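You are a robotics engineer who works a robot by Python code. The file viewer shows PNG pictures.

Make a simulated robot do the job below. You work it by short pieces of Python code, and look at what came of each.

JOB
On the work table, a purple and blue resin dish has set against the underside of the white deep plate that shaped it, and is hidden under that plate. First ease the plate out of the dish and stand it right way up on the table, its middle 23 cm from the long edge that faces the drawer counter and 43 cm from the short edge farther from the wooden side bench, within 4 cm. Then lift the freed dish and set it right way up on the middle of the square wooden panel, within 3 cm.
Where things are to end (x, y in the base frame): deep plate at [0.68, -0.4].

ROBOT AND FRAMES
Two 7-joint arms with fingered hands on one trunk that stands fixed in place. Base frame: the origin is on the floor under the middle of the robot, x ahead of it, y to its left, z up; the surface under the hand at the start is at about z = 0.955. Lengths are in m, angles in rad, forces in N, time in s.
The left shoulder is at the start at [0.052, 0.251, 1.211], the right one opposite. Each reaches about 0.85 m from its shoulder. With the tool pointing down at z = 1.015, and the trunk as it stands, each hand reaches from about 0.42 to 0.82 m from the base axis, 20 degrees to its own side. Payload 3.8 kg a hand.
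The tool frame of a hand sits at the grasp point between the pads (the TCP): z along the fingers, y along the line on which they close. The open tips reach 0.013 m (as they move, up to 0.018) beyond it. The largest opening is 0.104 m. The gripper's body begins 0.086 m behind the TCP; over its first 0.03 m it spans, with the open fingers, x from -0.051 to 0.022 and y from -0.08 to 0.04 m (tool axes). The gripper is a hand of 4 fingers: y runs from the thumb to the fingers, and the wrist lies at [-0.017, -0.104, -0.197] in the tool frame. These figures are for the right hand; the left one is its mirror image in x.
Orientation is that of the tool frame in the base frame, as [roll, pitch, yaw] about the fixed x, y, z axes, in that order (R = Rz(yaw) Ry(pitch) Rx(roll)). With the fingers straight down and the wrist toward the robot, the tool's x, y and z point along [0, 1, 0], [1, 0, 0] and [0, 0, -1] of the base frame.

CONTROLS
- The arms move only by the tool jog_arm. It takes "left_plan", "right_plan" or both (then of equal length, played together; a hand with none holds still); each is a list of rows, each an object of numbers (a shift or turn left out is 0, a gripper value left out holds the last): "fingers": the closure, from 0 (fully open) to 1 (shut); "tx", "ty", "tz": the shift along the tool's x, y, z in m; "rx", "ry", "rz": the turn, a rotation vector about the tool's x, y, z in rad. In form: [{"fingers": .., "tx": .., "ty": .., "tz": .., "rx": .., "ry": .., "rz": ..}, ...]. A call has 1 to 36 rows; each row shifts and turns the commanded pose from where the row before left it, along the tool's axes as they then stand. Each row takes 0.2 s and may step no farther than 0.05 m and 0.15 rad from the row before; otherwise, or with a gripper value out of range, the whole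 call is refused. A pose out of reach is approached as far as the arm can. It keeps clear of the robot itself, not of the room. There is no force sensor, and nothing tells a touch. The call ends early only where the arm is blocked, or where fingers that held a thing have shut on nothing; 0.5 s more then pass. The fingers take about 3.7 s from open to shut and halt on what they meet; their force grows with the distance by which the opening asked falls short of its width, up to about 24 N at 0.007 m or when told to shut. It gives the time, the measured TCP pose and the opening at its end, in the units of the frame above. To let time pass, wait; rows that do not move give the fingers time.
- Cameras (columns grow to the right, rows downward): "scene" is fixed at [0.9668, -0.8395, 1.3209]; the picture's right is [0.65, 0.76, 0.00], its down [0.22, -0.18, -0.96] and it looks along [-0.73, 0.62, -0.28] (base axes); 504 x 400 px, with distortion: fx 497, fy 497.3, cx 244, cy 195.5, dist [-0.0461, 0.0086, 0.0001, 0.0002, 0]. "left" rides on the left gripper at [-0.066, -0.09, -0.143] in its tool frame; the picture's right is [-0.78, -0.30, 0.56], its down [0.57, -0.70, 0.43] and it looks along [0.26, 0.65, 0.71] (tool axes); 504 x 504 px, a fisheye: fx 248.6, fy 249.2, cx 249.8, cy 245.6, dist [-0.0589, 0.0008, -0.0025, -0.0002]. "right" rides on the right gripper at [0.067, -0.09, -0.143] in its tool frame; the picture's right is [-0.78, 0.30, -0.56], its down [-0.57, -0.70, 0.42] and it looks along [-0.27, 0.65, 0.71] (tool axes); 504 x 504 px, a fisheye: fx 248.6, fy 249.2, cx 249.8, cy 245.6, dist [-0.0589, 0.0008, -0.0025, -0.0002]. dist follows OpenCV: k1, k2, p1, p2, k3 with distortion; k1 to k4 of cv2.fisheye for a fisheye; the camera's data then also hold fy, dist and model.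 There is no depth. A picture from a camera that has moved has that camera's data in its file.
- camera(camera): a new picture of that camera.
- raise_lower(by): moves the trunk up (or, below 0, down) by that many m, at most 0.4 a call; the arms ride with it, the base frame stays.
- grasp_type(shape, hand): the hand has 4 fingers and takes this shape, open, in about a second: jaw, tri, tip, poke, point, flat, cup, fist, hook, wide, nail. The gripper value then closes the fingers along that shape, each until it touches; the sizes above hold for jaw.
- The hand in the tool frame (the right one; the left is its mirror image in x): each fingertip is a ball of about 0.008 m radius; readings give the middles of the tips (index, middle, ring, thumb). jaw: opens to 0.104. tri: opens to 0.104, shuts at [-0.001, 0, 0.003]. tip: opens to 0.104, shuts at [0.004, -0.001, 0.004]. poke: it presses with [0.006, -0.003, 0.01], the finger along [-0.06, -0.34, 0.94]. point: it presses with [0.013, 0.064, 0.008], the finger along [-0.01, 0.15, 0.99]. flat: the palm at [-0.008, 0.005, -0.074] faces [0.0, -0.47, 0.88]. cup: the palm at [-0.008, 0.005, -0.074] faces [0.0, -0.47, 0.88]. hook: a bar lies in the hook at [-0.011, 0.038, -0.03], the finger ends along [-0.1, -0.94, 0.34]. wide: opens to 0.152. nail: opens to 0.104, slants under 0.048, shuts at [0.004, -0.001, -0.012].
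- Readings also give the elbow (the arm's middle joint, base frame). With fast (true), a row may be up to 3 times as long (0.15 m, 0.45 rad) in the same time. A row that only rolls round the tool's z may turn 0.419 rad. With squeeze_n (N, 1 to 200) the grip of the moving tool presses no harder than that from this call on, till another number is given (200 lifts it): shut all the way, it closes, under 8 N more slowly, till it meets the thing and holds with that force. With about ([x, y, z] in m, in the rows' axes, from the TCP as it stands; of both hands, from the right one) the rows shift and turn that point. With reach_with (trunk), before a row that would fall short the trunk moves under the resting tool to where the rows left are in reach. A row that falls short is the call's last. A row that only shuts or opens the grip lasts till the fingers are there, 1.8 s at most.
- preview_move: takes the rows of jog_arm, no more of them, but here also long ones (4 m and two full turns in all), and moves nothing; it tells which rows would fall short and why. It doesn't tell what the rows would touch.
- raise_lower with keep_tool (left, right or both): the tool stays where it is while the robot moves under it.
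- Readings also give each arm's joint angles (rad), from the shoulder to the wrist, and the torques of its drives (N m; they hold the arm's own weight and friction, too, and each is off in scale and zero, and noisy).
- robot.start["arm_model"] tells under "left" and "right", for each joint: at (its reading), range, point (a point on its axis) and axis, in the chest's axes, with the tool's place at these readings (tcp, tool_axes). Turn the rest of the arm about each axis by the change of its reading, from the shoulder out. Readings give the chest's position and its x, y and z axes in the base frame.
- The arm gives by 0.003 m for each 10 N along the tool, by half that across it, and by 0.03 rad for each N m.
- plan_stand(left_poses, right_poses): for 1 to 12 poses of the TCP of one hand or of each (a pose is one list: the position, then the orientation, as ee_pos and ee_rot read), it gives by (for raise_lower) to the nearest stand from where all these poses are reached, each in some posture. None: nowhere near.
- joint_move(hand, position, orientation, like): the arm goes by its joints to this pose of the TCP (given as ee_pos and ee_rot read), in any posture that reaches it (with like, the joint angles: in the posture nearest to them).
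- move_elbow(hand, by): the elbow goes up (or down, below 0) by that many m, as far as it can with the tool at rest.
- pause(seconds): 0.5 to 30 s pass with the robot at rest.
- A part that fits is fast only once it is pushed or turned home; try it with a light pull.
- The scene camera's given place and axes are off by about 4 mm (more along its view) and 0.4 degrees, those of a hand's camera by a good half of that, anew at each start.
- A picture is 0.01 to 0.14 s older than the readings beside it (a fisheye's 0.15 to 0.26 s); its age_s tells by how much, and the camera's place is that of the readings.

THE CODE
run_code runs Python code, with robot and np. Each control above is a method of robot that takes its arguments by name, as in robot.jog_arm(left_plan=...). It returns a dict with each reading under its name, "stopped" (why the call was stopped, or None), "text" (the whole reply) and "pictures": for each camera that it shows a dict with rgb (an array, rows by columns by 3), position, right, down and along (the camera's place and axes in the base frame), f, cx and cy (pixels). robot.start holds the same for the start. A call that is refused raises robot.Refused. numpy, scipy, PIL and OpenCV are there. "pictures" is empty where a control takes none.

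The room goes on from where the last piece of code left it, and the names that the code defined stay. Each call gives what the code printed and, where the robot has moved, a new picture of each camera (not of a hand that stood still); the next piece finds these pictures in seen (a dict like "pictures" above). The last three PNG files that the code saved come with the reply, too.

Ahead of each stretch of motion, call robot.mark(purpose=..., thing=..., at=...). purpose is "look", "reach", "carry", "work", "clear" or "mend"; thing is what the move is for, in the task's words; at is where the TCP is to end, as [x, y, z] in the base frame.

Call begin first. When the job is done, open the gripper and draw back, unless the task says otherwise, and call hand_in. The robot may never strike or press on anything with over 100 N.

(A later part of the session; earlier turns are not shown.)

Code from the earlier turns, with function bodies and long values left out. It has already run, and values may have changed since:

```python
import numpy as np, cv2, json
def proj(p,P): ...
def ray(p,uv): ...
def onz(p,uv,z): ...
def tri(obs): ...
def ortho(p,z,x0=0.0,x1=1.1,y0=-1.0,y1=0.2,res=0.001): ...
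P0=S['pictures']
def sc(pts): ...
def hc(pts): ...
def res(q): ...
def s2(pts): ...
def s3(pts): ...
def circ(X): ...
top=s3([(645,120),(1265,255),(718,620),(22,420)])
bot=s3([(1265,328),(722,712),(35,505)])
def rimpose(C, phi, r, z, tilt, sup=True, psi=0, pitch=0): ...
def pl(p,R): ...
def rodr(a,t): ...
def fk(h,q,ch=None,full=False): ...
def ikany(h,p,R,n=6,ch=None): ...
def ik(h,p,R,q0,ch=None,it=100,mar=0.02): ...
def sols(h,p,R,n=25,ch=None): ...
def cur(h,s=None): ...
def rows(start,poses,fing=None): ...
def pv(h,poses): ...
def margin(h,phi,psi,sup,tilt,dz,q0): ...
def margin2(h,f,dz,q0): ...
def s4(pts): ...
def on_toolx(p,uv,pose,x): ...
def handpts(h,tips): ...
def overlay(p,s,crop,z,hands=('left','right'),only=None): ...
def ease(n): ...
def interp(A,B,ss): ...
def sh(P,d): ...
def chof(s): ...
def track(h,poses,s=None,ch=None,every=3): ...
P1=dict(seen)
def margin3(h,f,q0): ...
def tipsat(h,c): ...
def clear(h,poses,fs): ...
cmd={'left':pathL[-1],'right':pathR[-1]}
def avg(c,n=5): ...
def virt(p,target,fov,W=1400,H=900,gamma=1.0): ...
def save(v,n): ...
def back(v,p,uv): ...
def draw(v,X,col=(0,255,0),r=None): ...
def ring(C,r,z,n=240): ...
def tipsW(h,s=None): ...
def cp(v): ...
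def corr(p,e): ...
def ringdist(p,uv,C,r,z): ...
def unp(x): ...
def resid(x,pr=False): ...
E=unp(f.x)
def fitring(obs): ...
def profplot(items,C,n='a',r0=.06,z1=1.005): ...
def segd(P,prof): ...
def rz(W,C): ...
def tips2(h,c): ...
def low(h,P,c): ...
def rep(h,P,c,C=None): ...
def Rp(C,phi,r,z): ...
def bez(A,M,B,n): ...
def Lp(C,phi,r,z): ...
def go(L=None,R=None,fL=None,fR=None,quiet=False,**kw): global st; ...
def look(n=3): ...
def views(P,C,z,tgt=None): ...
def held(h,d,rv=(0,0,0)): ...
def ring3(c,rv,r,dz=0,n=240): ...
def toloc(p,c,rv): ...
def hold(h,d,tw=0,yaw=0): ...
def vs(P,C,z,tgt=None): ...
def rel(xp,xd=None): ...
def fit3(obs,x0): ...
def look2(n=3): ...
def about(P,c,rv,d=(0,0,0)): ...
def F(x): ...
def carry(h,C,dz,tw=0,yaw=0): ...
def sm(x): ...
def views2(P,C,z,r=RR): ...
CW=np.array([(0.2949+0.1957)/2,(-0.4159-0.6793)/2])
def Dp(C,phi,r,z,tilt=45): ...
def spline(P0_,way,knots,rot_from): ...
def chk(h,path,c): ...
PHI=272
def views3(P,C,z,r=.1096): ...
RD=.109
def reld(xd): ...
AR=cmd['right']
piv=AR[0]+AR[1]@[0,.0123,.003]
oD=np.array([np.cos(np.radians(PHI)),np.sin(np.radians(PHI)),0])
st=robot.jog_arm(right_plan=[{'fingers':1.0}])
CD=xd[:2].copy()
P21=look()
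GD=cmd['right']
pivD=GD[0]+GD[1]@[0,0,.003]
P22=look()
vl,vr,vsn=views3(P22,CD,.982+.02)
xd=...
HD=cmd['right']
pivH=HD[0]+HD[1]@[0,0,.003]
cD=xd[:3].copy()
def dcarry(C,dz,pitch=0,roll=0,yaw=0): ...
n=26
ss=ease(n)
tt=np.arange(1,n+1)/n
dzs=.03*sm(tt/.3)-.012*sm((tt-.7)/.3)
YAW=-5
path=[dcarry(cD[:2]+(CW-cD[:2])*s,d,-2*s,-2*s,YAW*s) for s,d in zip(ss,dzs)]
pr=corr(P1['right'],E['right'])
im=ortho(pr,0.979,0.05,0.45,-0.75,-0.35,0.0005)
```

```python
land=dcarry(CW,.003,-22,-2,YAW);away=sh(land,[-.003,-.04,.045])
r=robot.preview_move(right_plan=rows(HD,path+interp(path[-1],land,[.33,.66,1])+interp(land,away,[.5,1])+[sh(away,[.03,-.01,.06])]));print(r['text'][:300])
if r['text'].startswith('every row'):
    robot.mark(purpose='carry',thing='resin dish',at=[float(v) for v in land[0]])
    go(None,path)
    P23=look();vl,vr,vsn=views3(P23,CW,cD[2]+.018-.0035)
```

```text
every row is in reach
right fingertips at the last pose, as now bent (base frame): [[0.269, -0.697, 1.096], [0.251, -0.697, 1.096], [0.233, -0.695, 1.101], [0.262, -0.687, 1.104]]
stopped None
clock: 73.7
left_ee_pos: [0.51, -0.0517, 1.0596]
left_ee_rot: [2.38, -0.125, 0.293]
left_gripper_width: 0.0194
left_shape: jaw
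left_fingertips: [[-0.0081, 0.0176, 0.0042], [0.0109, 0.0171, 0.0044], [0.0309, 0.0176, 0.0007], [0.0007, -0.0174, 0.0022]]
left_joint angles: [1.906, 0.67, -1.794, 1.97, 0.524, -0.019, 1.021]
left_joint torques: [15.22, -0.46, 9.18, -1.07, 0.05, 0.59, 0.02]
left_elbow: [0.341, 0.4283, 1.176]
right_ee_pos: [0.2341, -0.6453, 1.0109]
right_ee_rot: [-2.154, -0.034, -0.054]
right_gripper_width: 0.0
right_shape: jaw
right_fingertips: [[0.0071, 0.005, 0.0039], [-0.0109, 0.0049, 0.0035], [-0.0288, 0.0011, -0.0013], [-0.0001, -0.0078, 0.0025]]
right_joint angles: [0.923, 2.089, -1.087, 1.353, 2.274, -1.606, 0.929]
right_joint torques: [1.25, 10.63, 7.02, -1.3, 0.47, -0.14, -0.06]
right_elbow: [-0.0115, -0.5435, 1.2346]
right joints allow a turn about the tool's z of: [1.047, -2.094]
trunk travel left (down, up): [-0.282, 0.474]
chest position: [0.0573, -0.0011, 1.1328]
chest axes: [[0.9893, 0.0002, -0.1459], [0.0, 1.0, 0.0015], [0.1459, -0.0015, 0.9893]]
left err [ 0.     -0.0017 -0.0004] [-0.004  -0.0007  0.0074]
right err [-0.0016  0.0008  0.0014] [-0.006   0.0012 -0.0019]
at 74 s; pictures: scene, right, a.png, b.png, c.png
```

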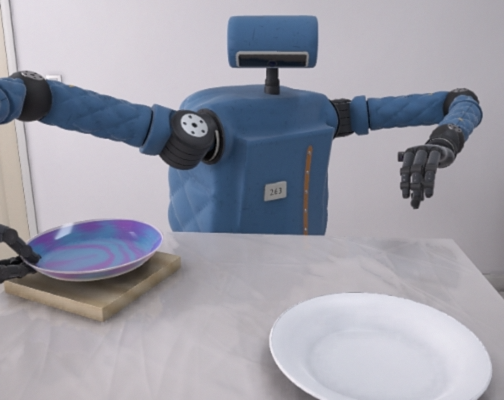

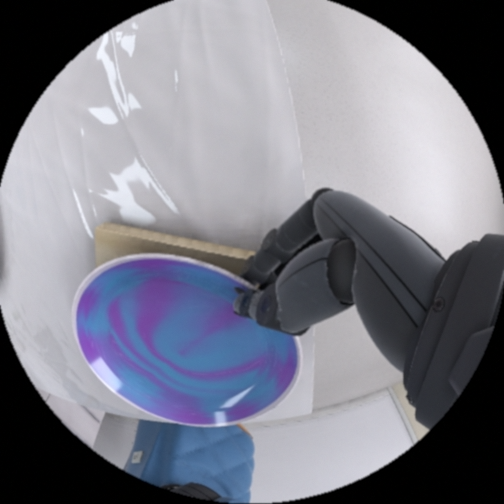

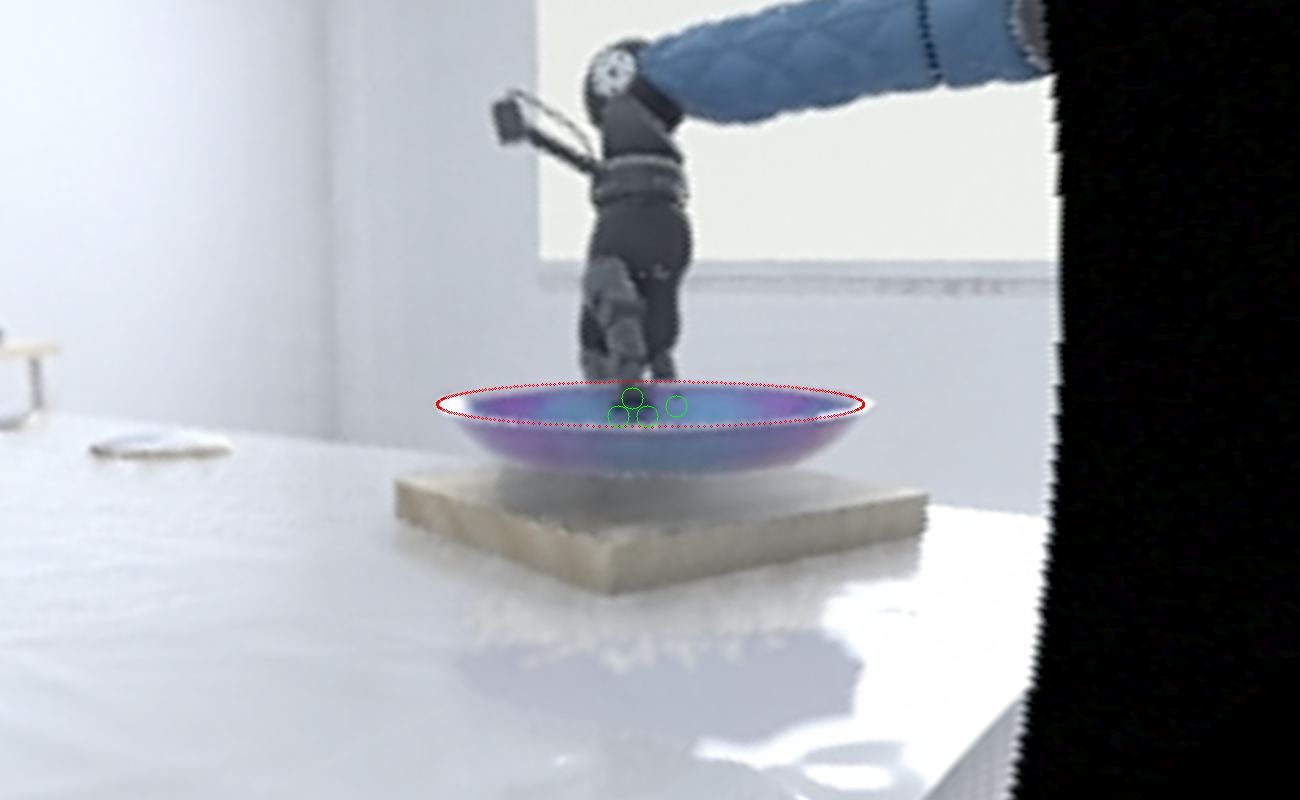

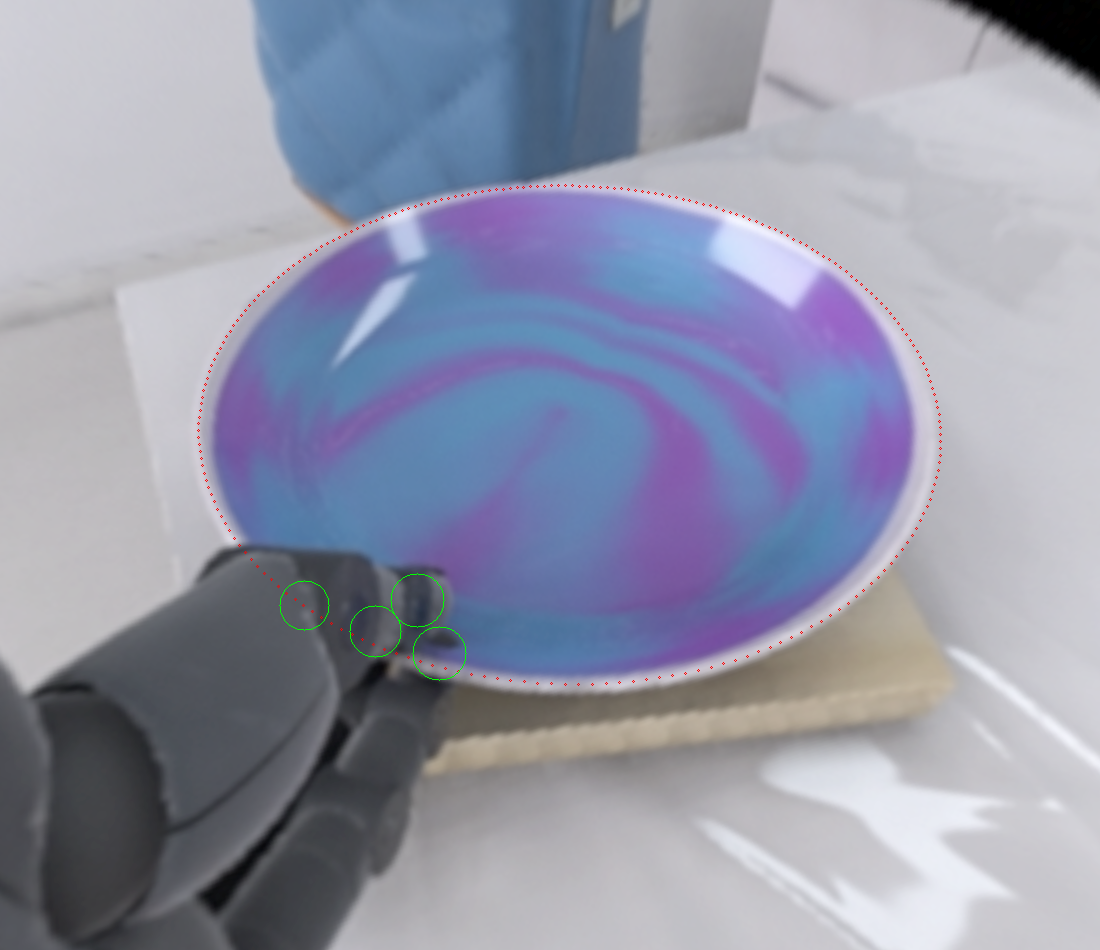

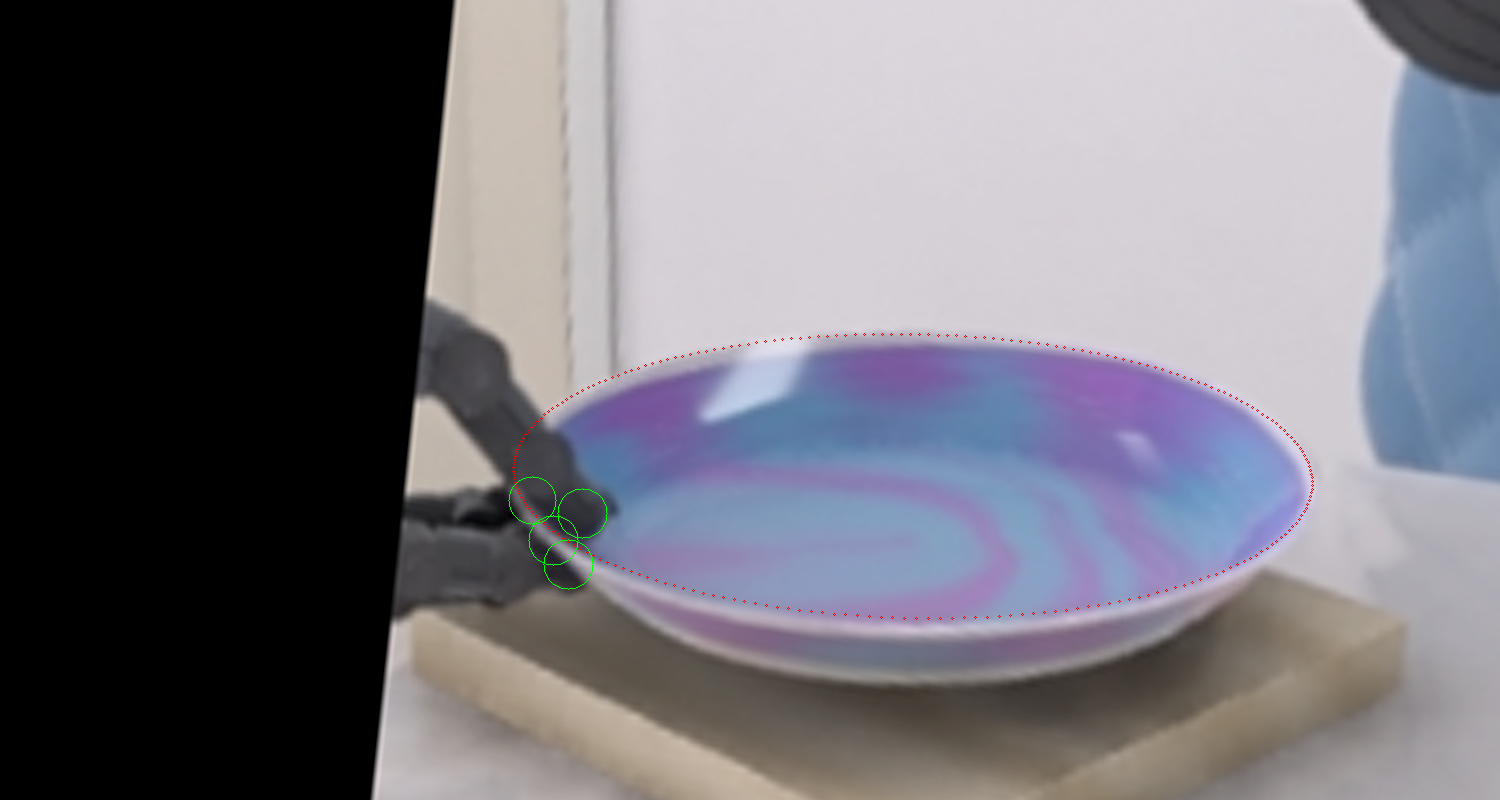

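```python
cs=corr(P0['scene'],E['scene'])
print(tri([(cs,top[1]),(vl,(610,543))]),tri([(cs,bot[0]),(vl,(610,595))]))
print(tri([(cs,top[2]),(vl,(393,479))]),tri([(cs,bot[1]),(vl,(394,517))]))
print(tri([(cs,top[0]),(vl,(929,493))]))
print(tri([(cs,top[2]),(vr,(955,675))]))
xd=fit3([(vr,[(195,425),(228,325),(310,247),(420,199),(550,183),(720,205),(840,265),(915,348),(939,440),(897,572),(760,668),(580,696),(470,682)],RD,0,.002),
(vsn,[(700,355),(900,331),(1050,342),(1200,384),(1314,485),(1250,568)],RD,0,.002),(vsn,[(750,624),(930,637),(1100,620)],RD,0,.001),
(vl,[(550,384),(750,384)],RD,0,.002)],np.r_[CW,1.023,0.0,0.0]);reld(xd)
```

```text
(array([ 0.2948, -0.4164,  0.9786]), [array([-0.3, -0.7]), array([-1.5,  2.8])]) (array([ 0.2942, -0.4165,  0.9577]), [array([-0., -0.]), array([-0.1,  0.2])])
(array([ 0.3763, -0.5986,  0.9788]), [array([-0.3, -0.7]), array([-1.1,  1.8])]) (array([ 0.376 , -0.5995,  0.9581]), [array([-0.2, -0.5]), array([-0.8,  1.2])])
(array([ 0.1117, -0.4953,  0.979 ]), [array([-0., -0.]), array([-0.1,  0.1])])
(array([ 0.3748, -0.5967,  0.9772]), [array([ 0.6, -0.6]), array([-0.8,  3.7])])
[ 0.2453 -0.5478  1.0226  0.0101  0.0088] tilt [0.5778 0.5048] [ 0.   0.6  0.9  0.9 -0.1  0.7  0.6  0.1 -0.7  0.5  0.6 -0.6 -1.3 -1.5 -0.2 -0.3 -1.4 -0.5 -1.1  1.2  0.8  0.4  1.3 -0. ]
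r [0.0976 0.0993 0.1056 0.0918] z [0.9661 0.9657 0.9707 0.9772] depth from rim [22.3 21.7 13.9 16.9]
at 74 s; pictures: none, as the robot has not moved
```

```python
path=[dcarry(CW,.018-.0172*s,-2-20*s**1.5,-2,YAW) for s in ease(13)]
go(None,path)
P24=look();vl,vr,vsn=views3(P24,CW,1.004)
```

```text
stopped None
clock: 76.6
left_ee_pos: [0.51, -0.0517, 1.0596]
left_ee_rot: [2.38, -0.125, 0.293]
left_gripper_width: 0.0194
left_shape: jaw
left_fingertips: [[-0.0081, 0.0176, 0.0042], [0.0109, 0.0171, 0.0044], [0.0309, 0.0176, 0.0007], [0.0007, -0.0174, 0.0022]]
left_joint angles: [1.906, 0.67, -1.794, 1.97, 0.524, -0.019, 1.021]
left_joint torques: [15.92, -0.04, 9.53, -1.73, 0.05, 0.55, -0.01]
left_elbow: [0.341, 0.4283, 1.176]
right_ee_pos: [0.2336, -0.6449, 0.9952]
right_ee_rot: [-2.497, -0.032, -0.048]
right_gripper_width: 0.0
right_shape: jaw
right_fingertips: [[0.0071, 0.005, 0.0039], [-0.0105, 0.0054, 0.0046], [-0.0303, 0.0021, 0.0], [-0.0005, -0.0085, 0.0018]]
right_joint angles: [0.899, 2.25, -1.077, 1.696, 2.044, -1.307, 1.134]
right_joint torques: [1.09, 9.66, 6.74, -1.6, 0.06, 0.28, 0.03]
right_elbow: [-0.0431, -0.5171, 1.2738]
right joints allow a turn about the tool's z of: [1.745, -2.443]
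trunk travel left (down, up): [-0.282, 0.474]
chest position: [0.0572, -0.0008, 1.1328]
chest axes: [[0.9893, 0.0002, -0.1458], [0.0, 1.0, 0.0013], [0.1458, -0.0012, 0.9893]]
left err [ 0.     -0.0017 -0.0004] [-0.004  -0.0007  0.0074]
right err [-0.0021  0.0005  0.0021] [0.0002 0.0029 0.0043]
at 77 s; pictures: scene, right, a.png, b.png, c.png
```

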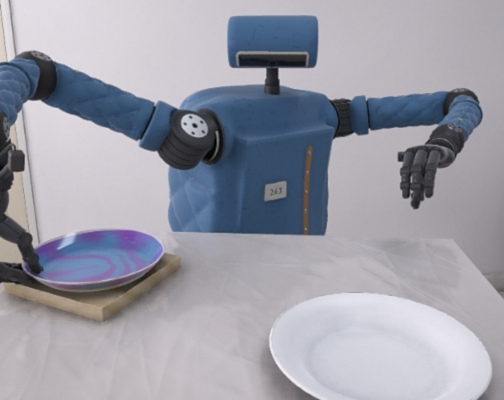

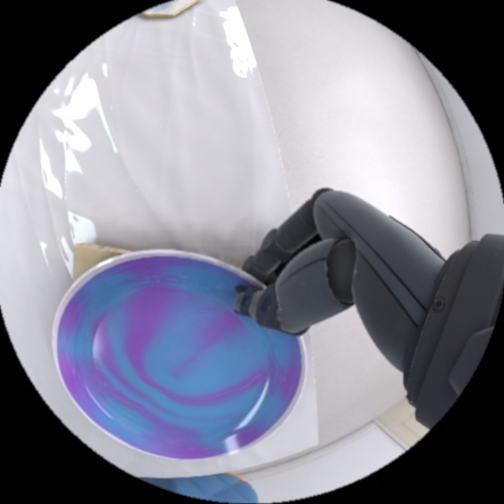

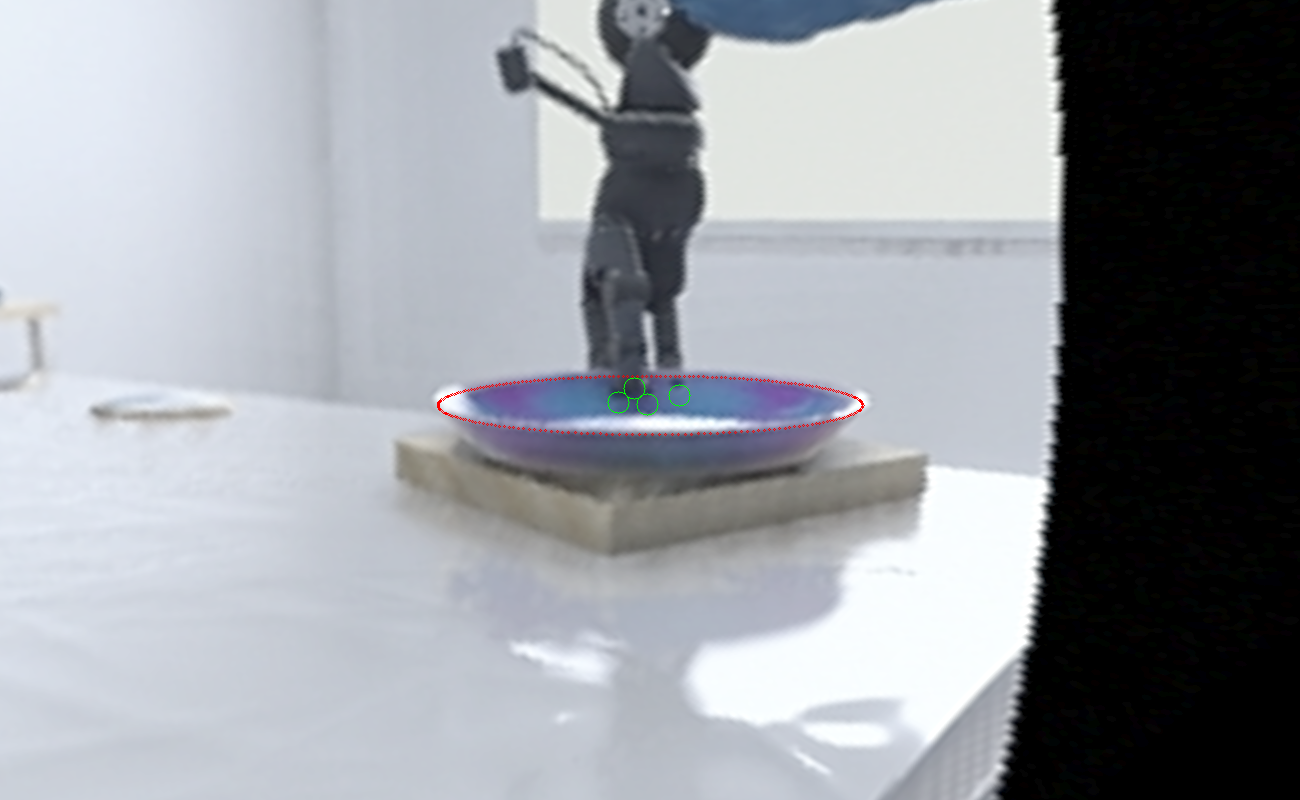

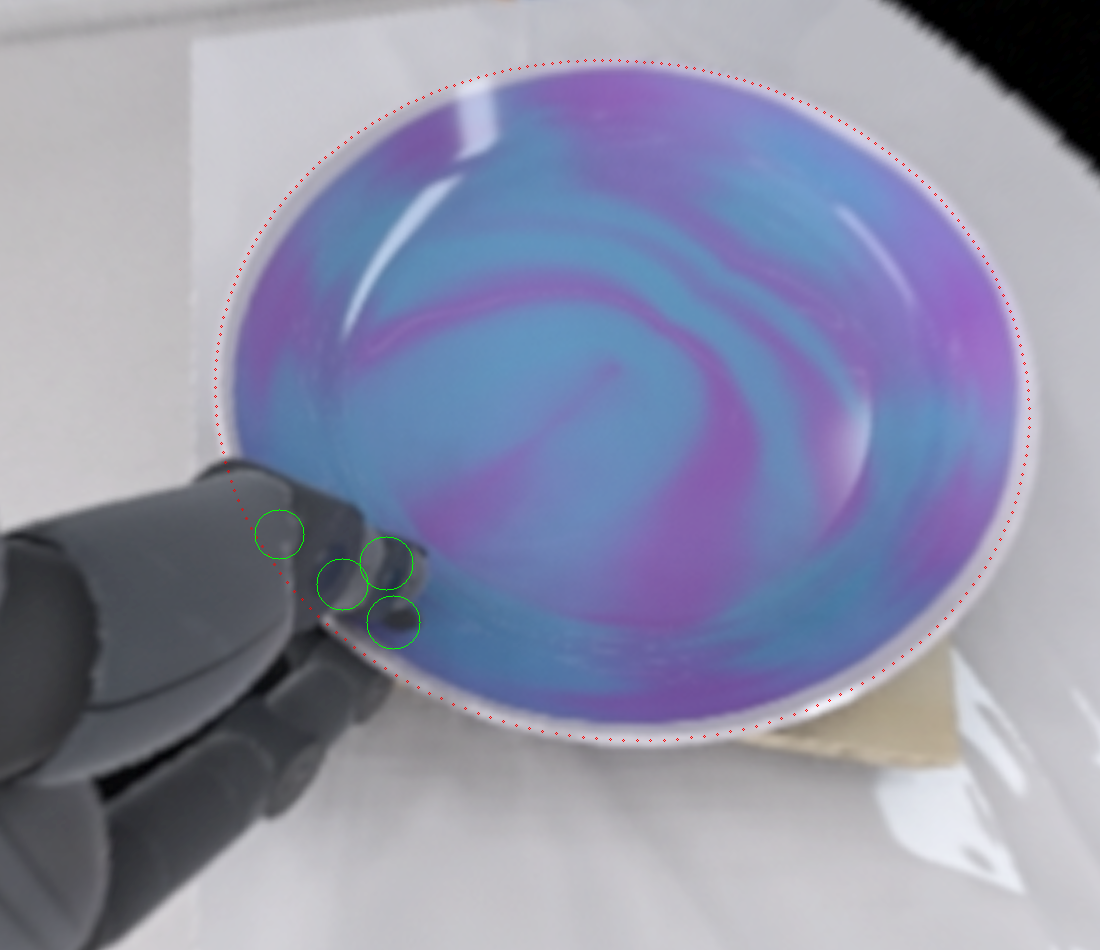

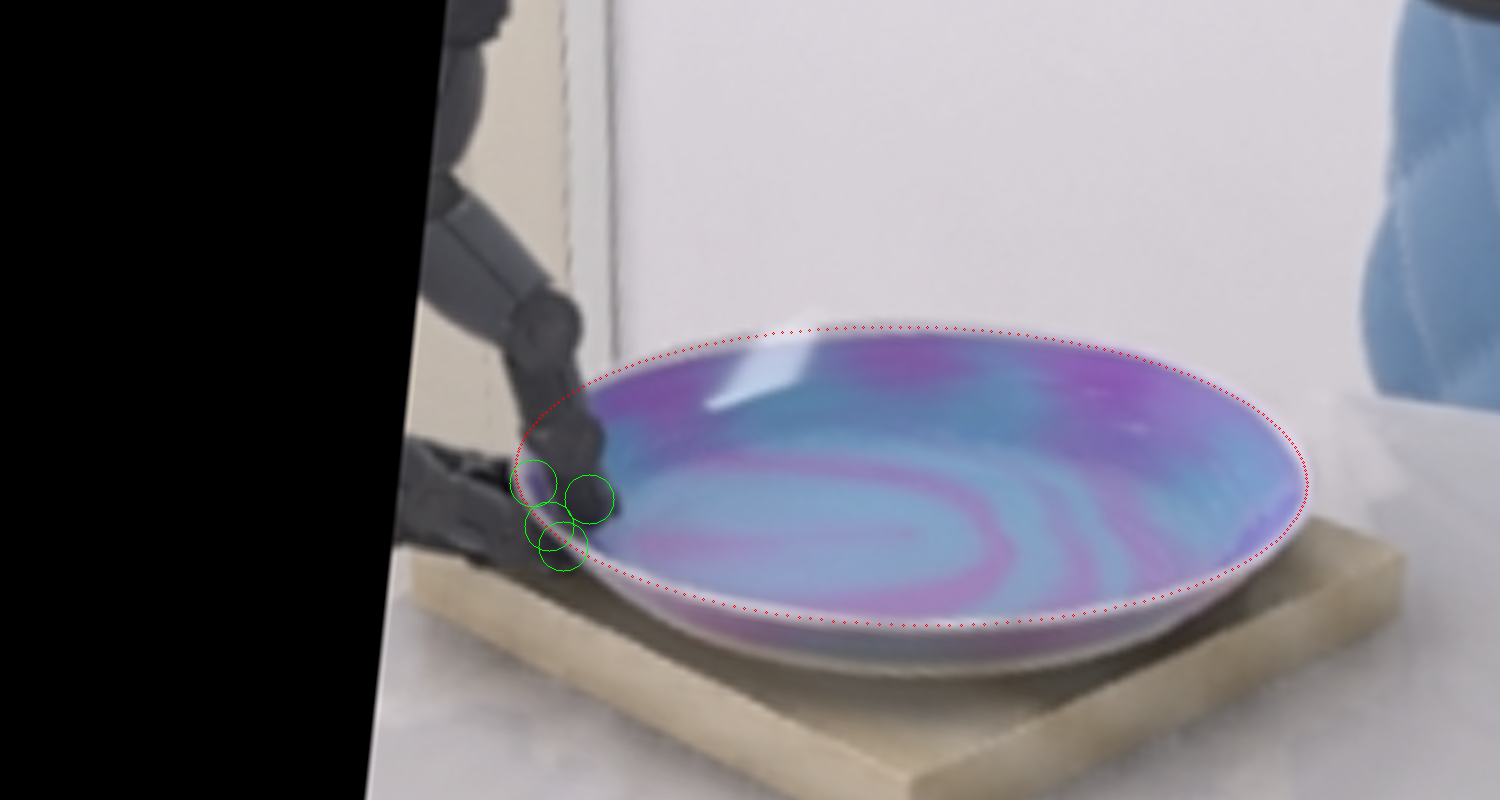

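```python
AR=cmd['right'];oD=np.array([np.cos(np.radians(266)),np.sin(np.radians(266)),0])
end=sh(AR,oD*.095+[0,0,.125])
robot.mark(purpose='clear',thing='resin dish',at=[float(v) for v in end[0]])
go(None,[sh(AR,[0,0,.003*s]) for s in (0,0,.3,.7,1)],None,[.95,.91,.87,.86,.86],quiet=True)
tf=np.array(st['right_fingertips']);print(st['right_gripper_width'],tf)
if tf[:3,1].min()-tf[3,1]>0.025:
    path=interp(cmd['right'],end,ease(14));fs=[.86,.86,.83,.8,.75,.68,.6,.5,.4,.3,.2,.1,0,0]
    go(None,path,None,fs)
P25=look();vl,vr,vsn=views3(P25,CW,1.004)
```

```text
stopped None
left err [-0.0001 -0.0015 -0.0004] [-0.004  -0.0007  0.0074]
right err [-0.0023  0.0013  0.0012] [-0.0018  0.003   0.0023]
0.0157 [[ 0.0084  0.0145  0.0035]
 [-0.0112  0.0167  0.0039]
 [-0.0317  0.0149  0.0008]
 [-0.0002 -0.0168  0.0029]]
stopped None
clock: 82.2
left_ee_pos: [0.51, -0.0516, 1.0596]
left_ee_rot: [2.38, -0.125, 0.293]
left_gripper_width: 0.0194
left_shape: jaw
left_fingertips: [[-0.0081, 0.0176, 0.0042], [0.0109, 0.0171, 0.0044], [0.0309, 0.0176, 0.0007], [0.0007, -0.0174, 0.0022]]
left_joint angles: [1.906, 0.67, -1.792, 1.97, 0.524, -0.019, 1.021]
left_joint torques: [15.59, -0.11, 9.43, -1.27, 0.04, 0.55, -0.04]
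left_elbow: [0.3392, 0.4302, 1.1772]
right_ee_pos: [0.2283, -0.7405, 1.1197]
right_ee_rot: [-2.496, -0.031, -0.05]
right_gripper_width: 0.0949
right_shape: jaw
right_fingertips: [[0.0112, 0.056, 0.0039], [-0.011, 0.0586, 0.0035], [-0.0346, 0.0601, 0.0001], [-0.0002, -0.0583, 0.0004]]
right_joint angles: [0.606, 2.112, -0.642, 0.965, 2.056, -1.724, 0.771]
right_joint torques: [1.81, 13.52, 5.78, -1.74, 0.09, 0.1, -0.09]
right_elbow: [0.0248, -0.5318, 1.2784]
right joints allow a turn about the tool's z of: [0.698, -1.396]
trunk travel left (down, up): [-0.282, 0.474]
chest position: [0.0571, -0.0006, 1.1322]
chest axes: [[0.9893, 0.0002, -0.1459], [0.0, 1.0, 0.0015], [0.1459, -0.0015, 0.9893]]
left err [ 0.     -0.0016 -0.0004] [-0.004  -0.0007  0.0074]
right err [-0.0008 -0.0004  0.0016] [0.0012 0.0038 0.0024]
at 84 s; pictures: scene, right, a.png, b.png, c.png
```

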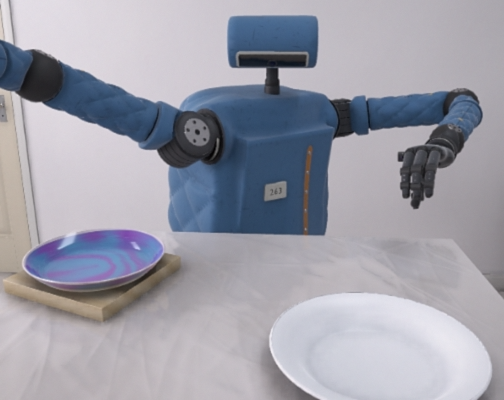

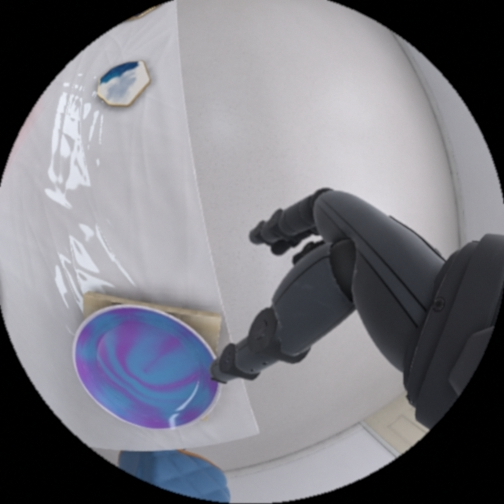

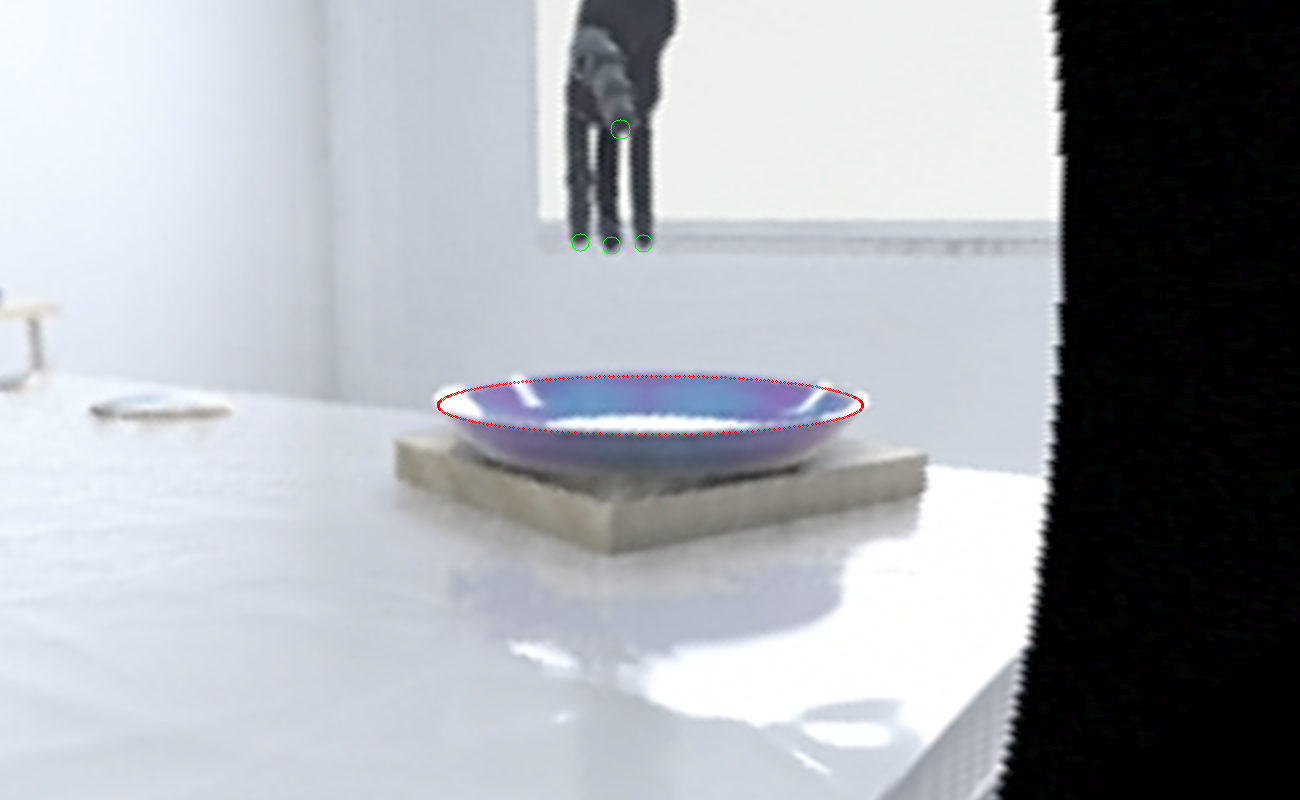

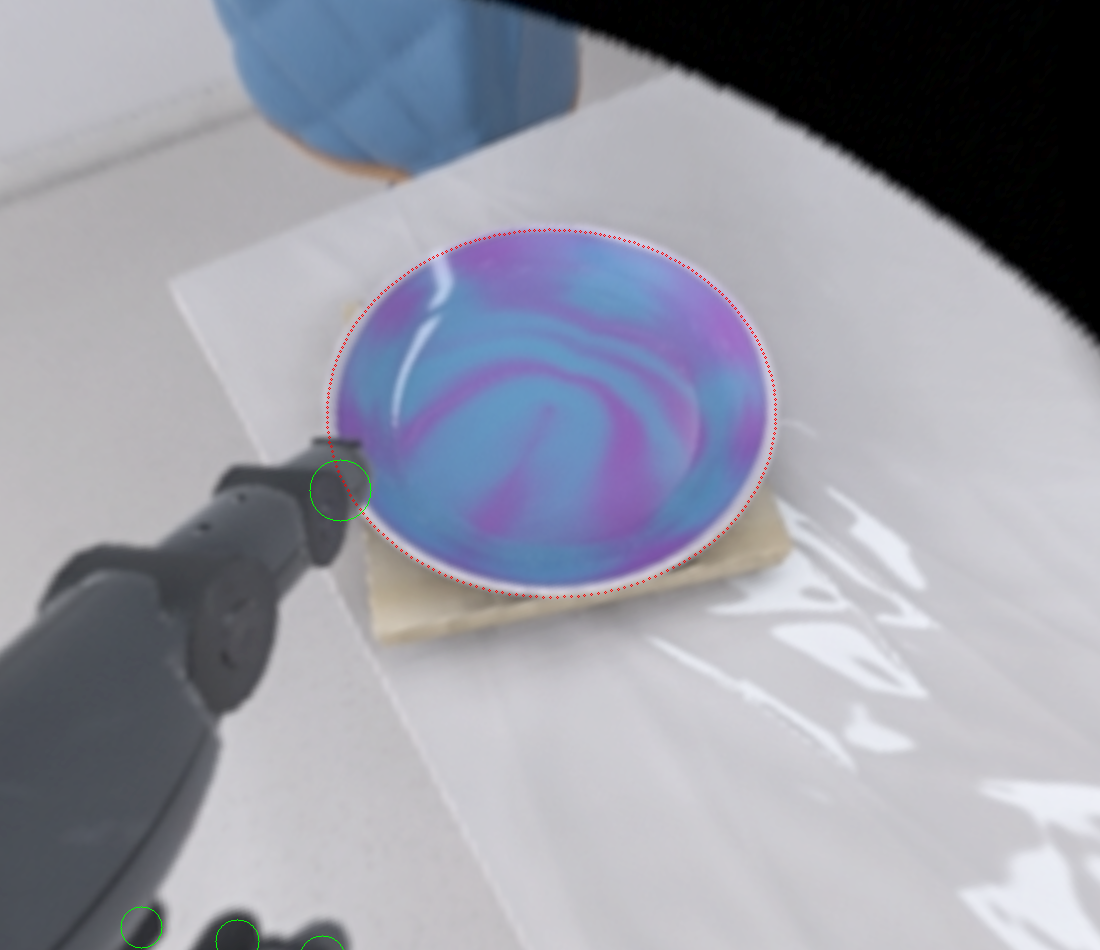

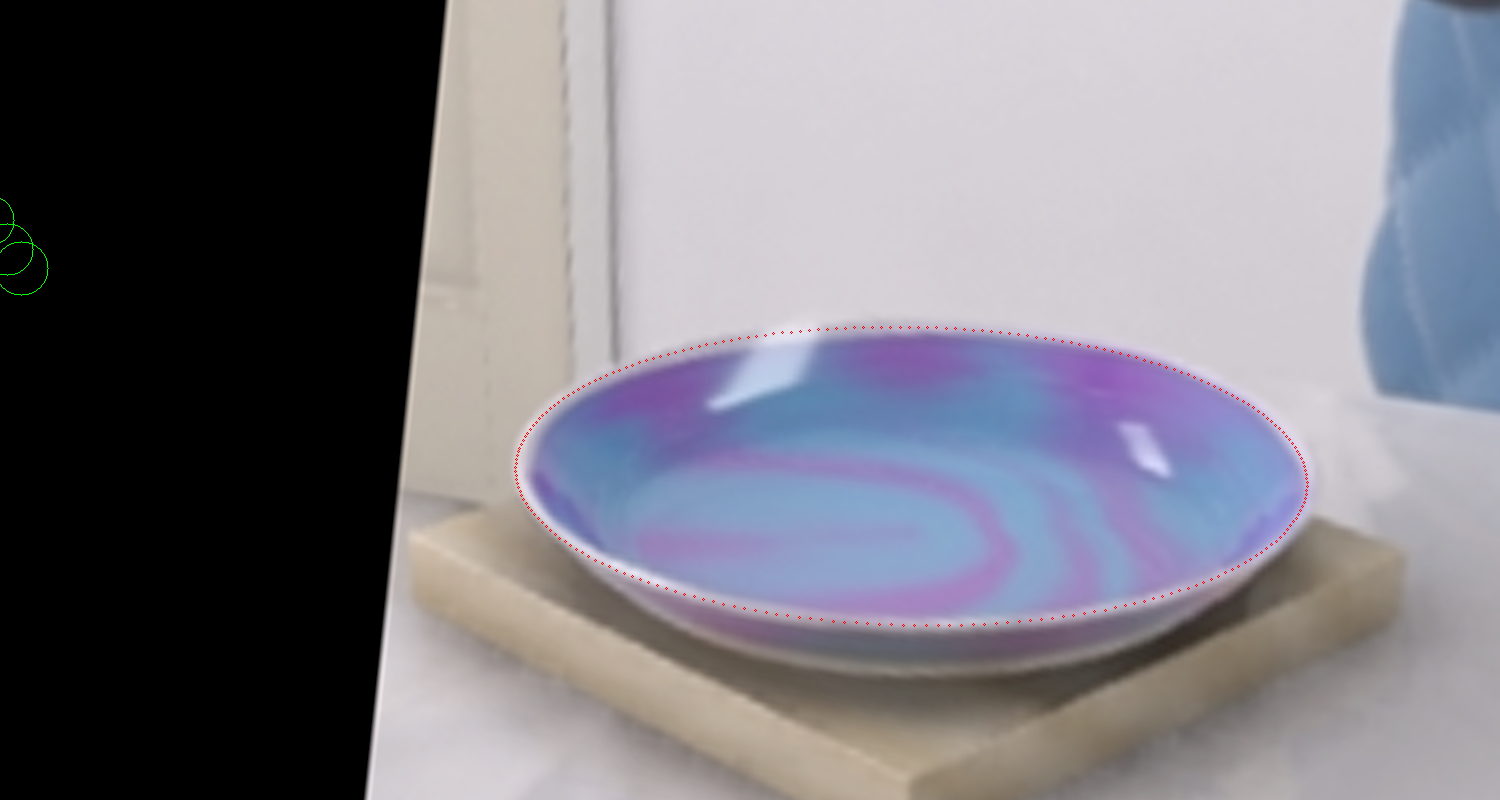

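```python
robot.mark(purpose='clear',thing='white deep plate',at=[0.51,-0.05,1.06])
r=robot.jog_arm(left_plan=[{'fingers':0.0}]*2)
print(r['text'])
```

```text
clock: 85.8
left_ee_pos: [0.51, -0.0517, 1.0597]
left_ee_rot: [2.38, -0.125, 0.293]
left_gripper_width: 0.1028
left_shape: jaw
left_fingertips: [[-0.012, 0.0566, 0.0025], [0.01, 0.0584, 0.0042], [0.0358, 0.0603, 0.0002], [-0.0005, -0.0601, 0.0011]]
left_joint angles: [1.906, 0.67, -1.792, 1.97, 0.524, -0.019, 1.021]
left_joint torques: [15.43, 0.1, 9.8, -1.6, 0.09, 0.56, 0.0]
left_elbow: [0.3411, 0.4287, 1.1748]
right_ee_pos: [0.2282, -0.7405, 1.12]
right_ee_rot: [-2.496, -0.031, -0.05]
right_gripper_width: 0.0949
right_shape: jaw
right_fingertips: [[0.0113, 0.0556, 0.0034], [-0.0109, 0.0599, 0.0047], [-0.0346, 0.0601, 0.0001], [-0.0002, -0.0598, 0.0007]]
right_joint angles: [0.606, 2.112, -0.642, 0.965, 2.056, -1.724, 0.771]
right_joint torques: [2.47, 13.25, 5.48, -1.47, 0.07, 0.2, -0.06]
right_elbow: [0.0248, -0.5318, 1.2784]
left joints allow a turn about the tool's z of: [5.061, -2.793]
trunk travel left (down, up): [-0.282, 0.474]
chest position: [0.0571, -0.0006, 1.1322]
chest axes: [[0.9893, 0.0002, -0.1459], [0.0, 1.0, 0.0015], [0.1459, -0.0015, 0.9893]]
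at 86 s; pictures: scene, left
```

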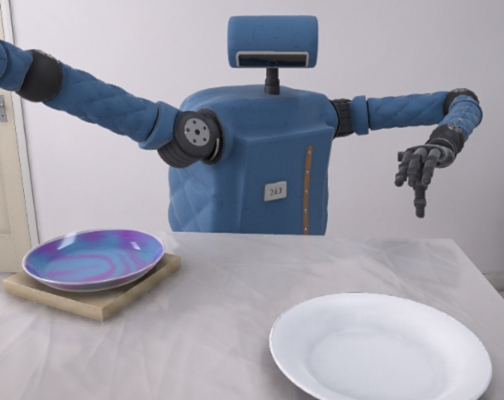

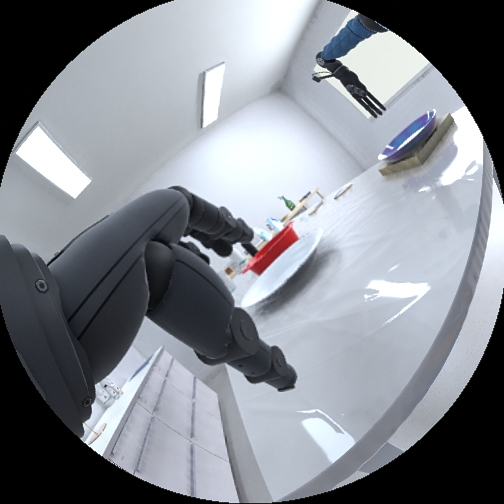

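Request:
hand_in()

```text
Handed in.
```

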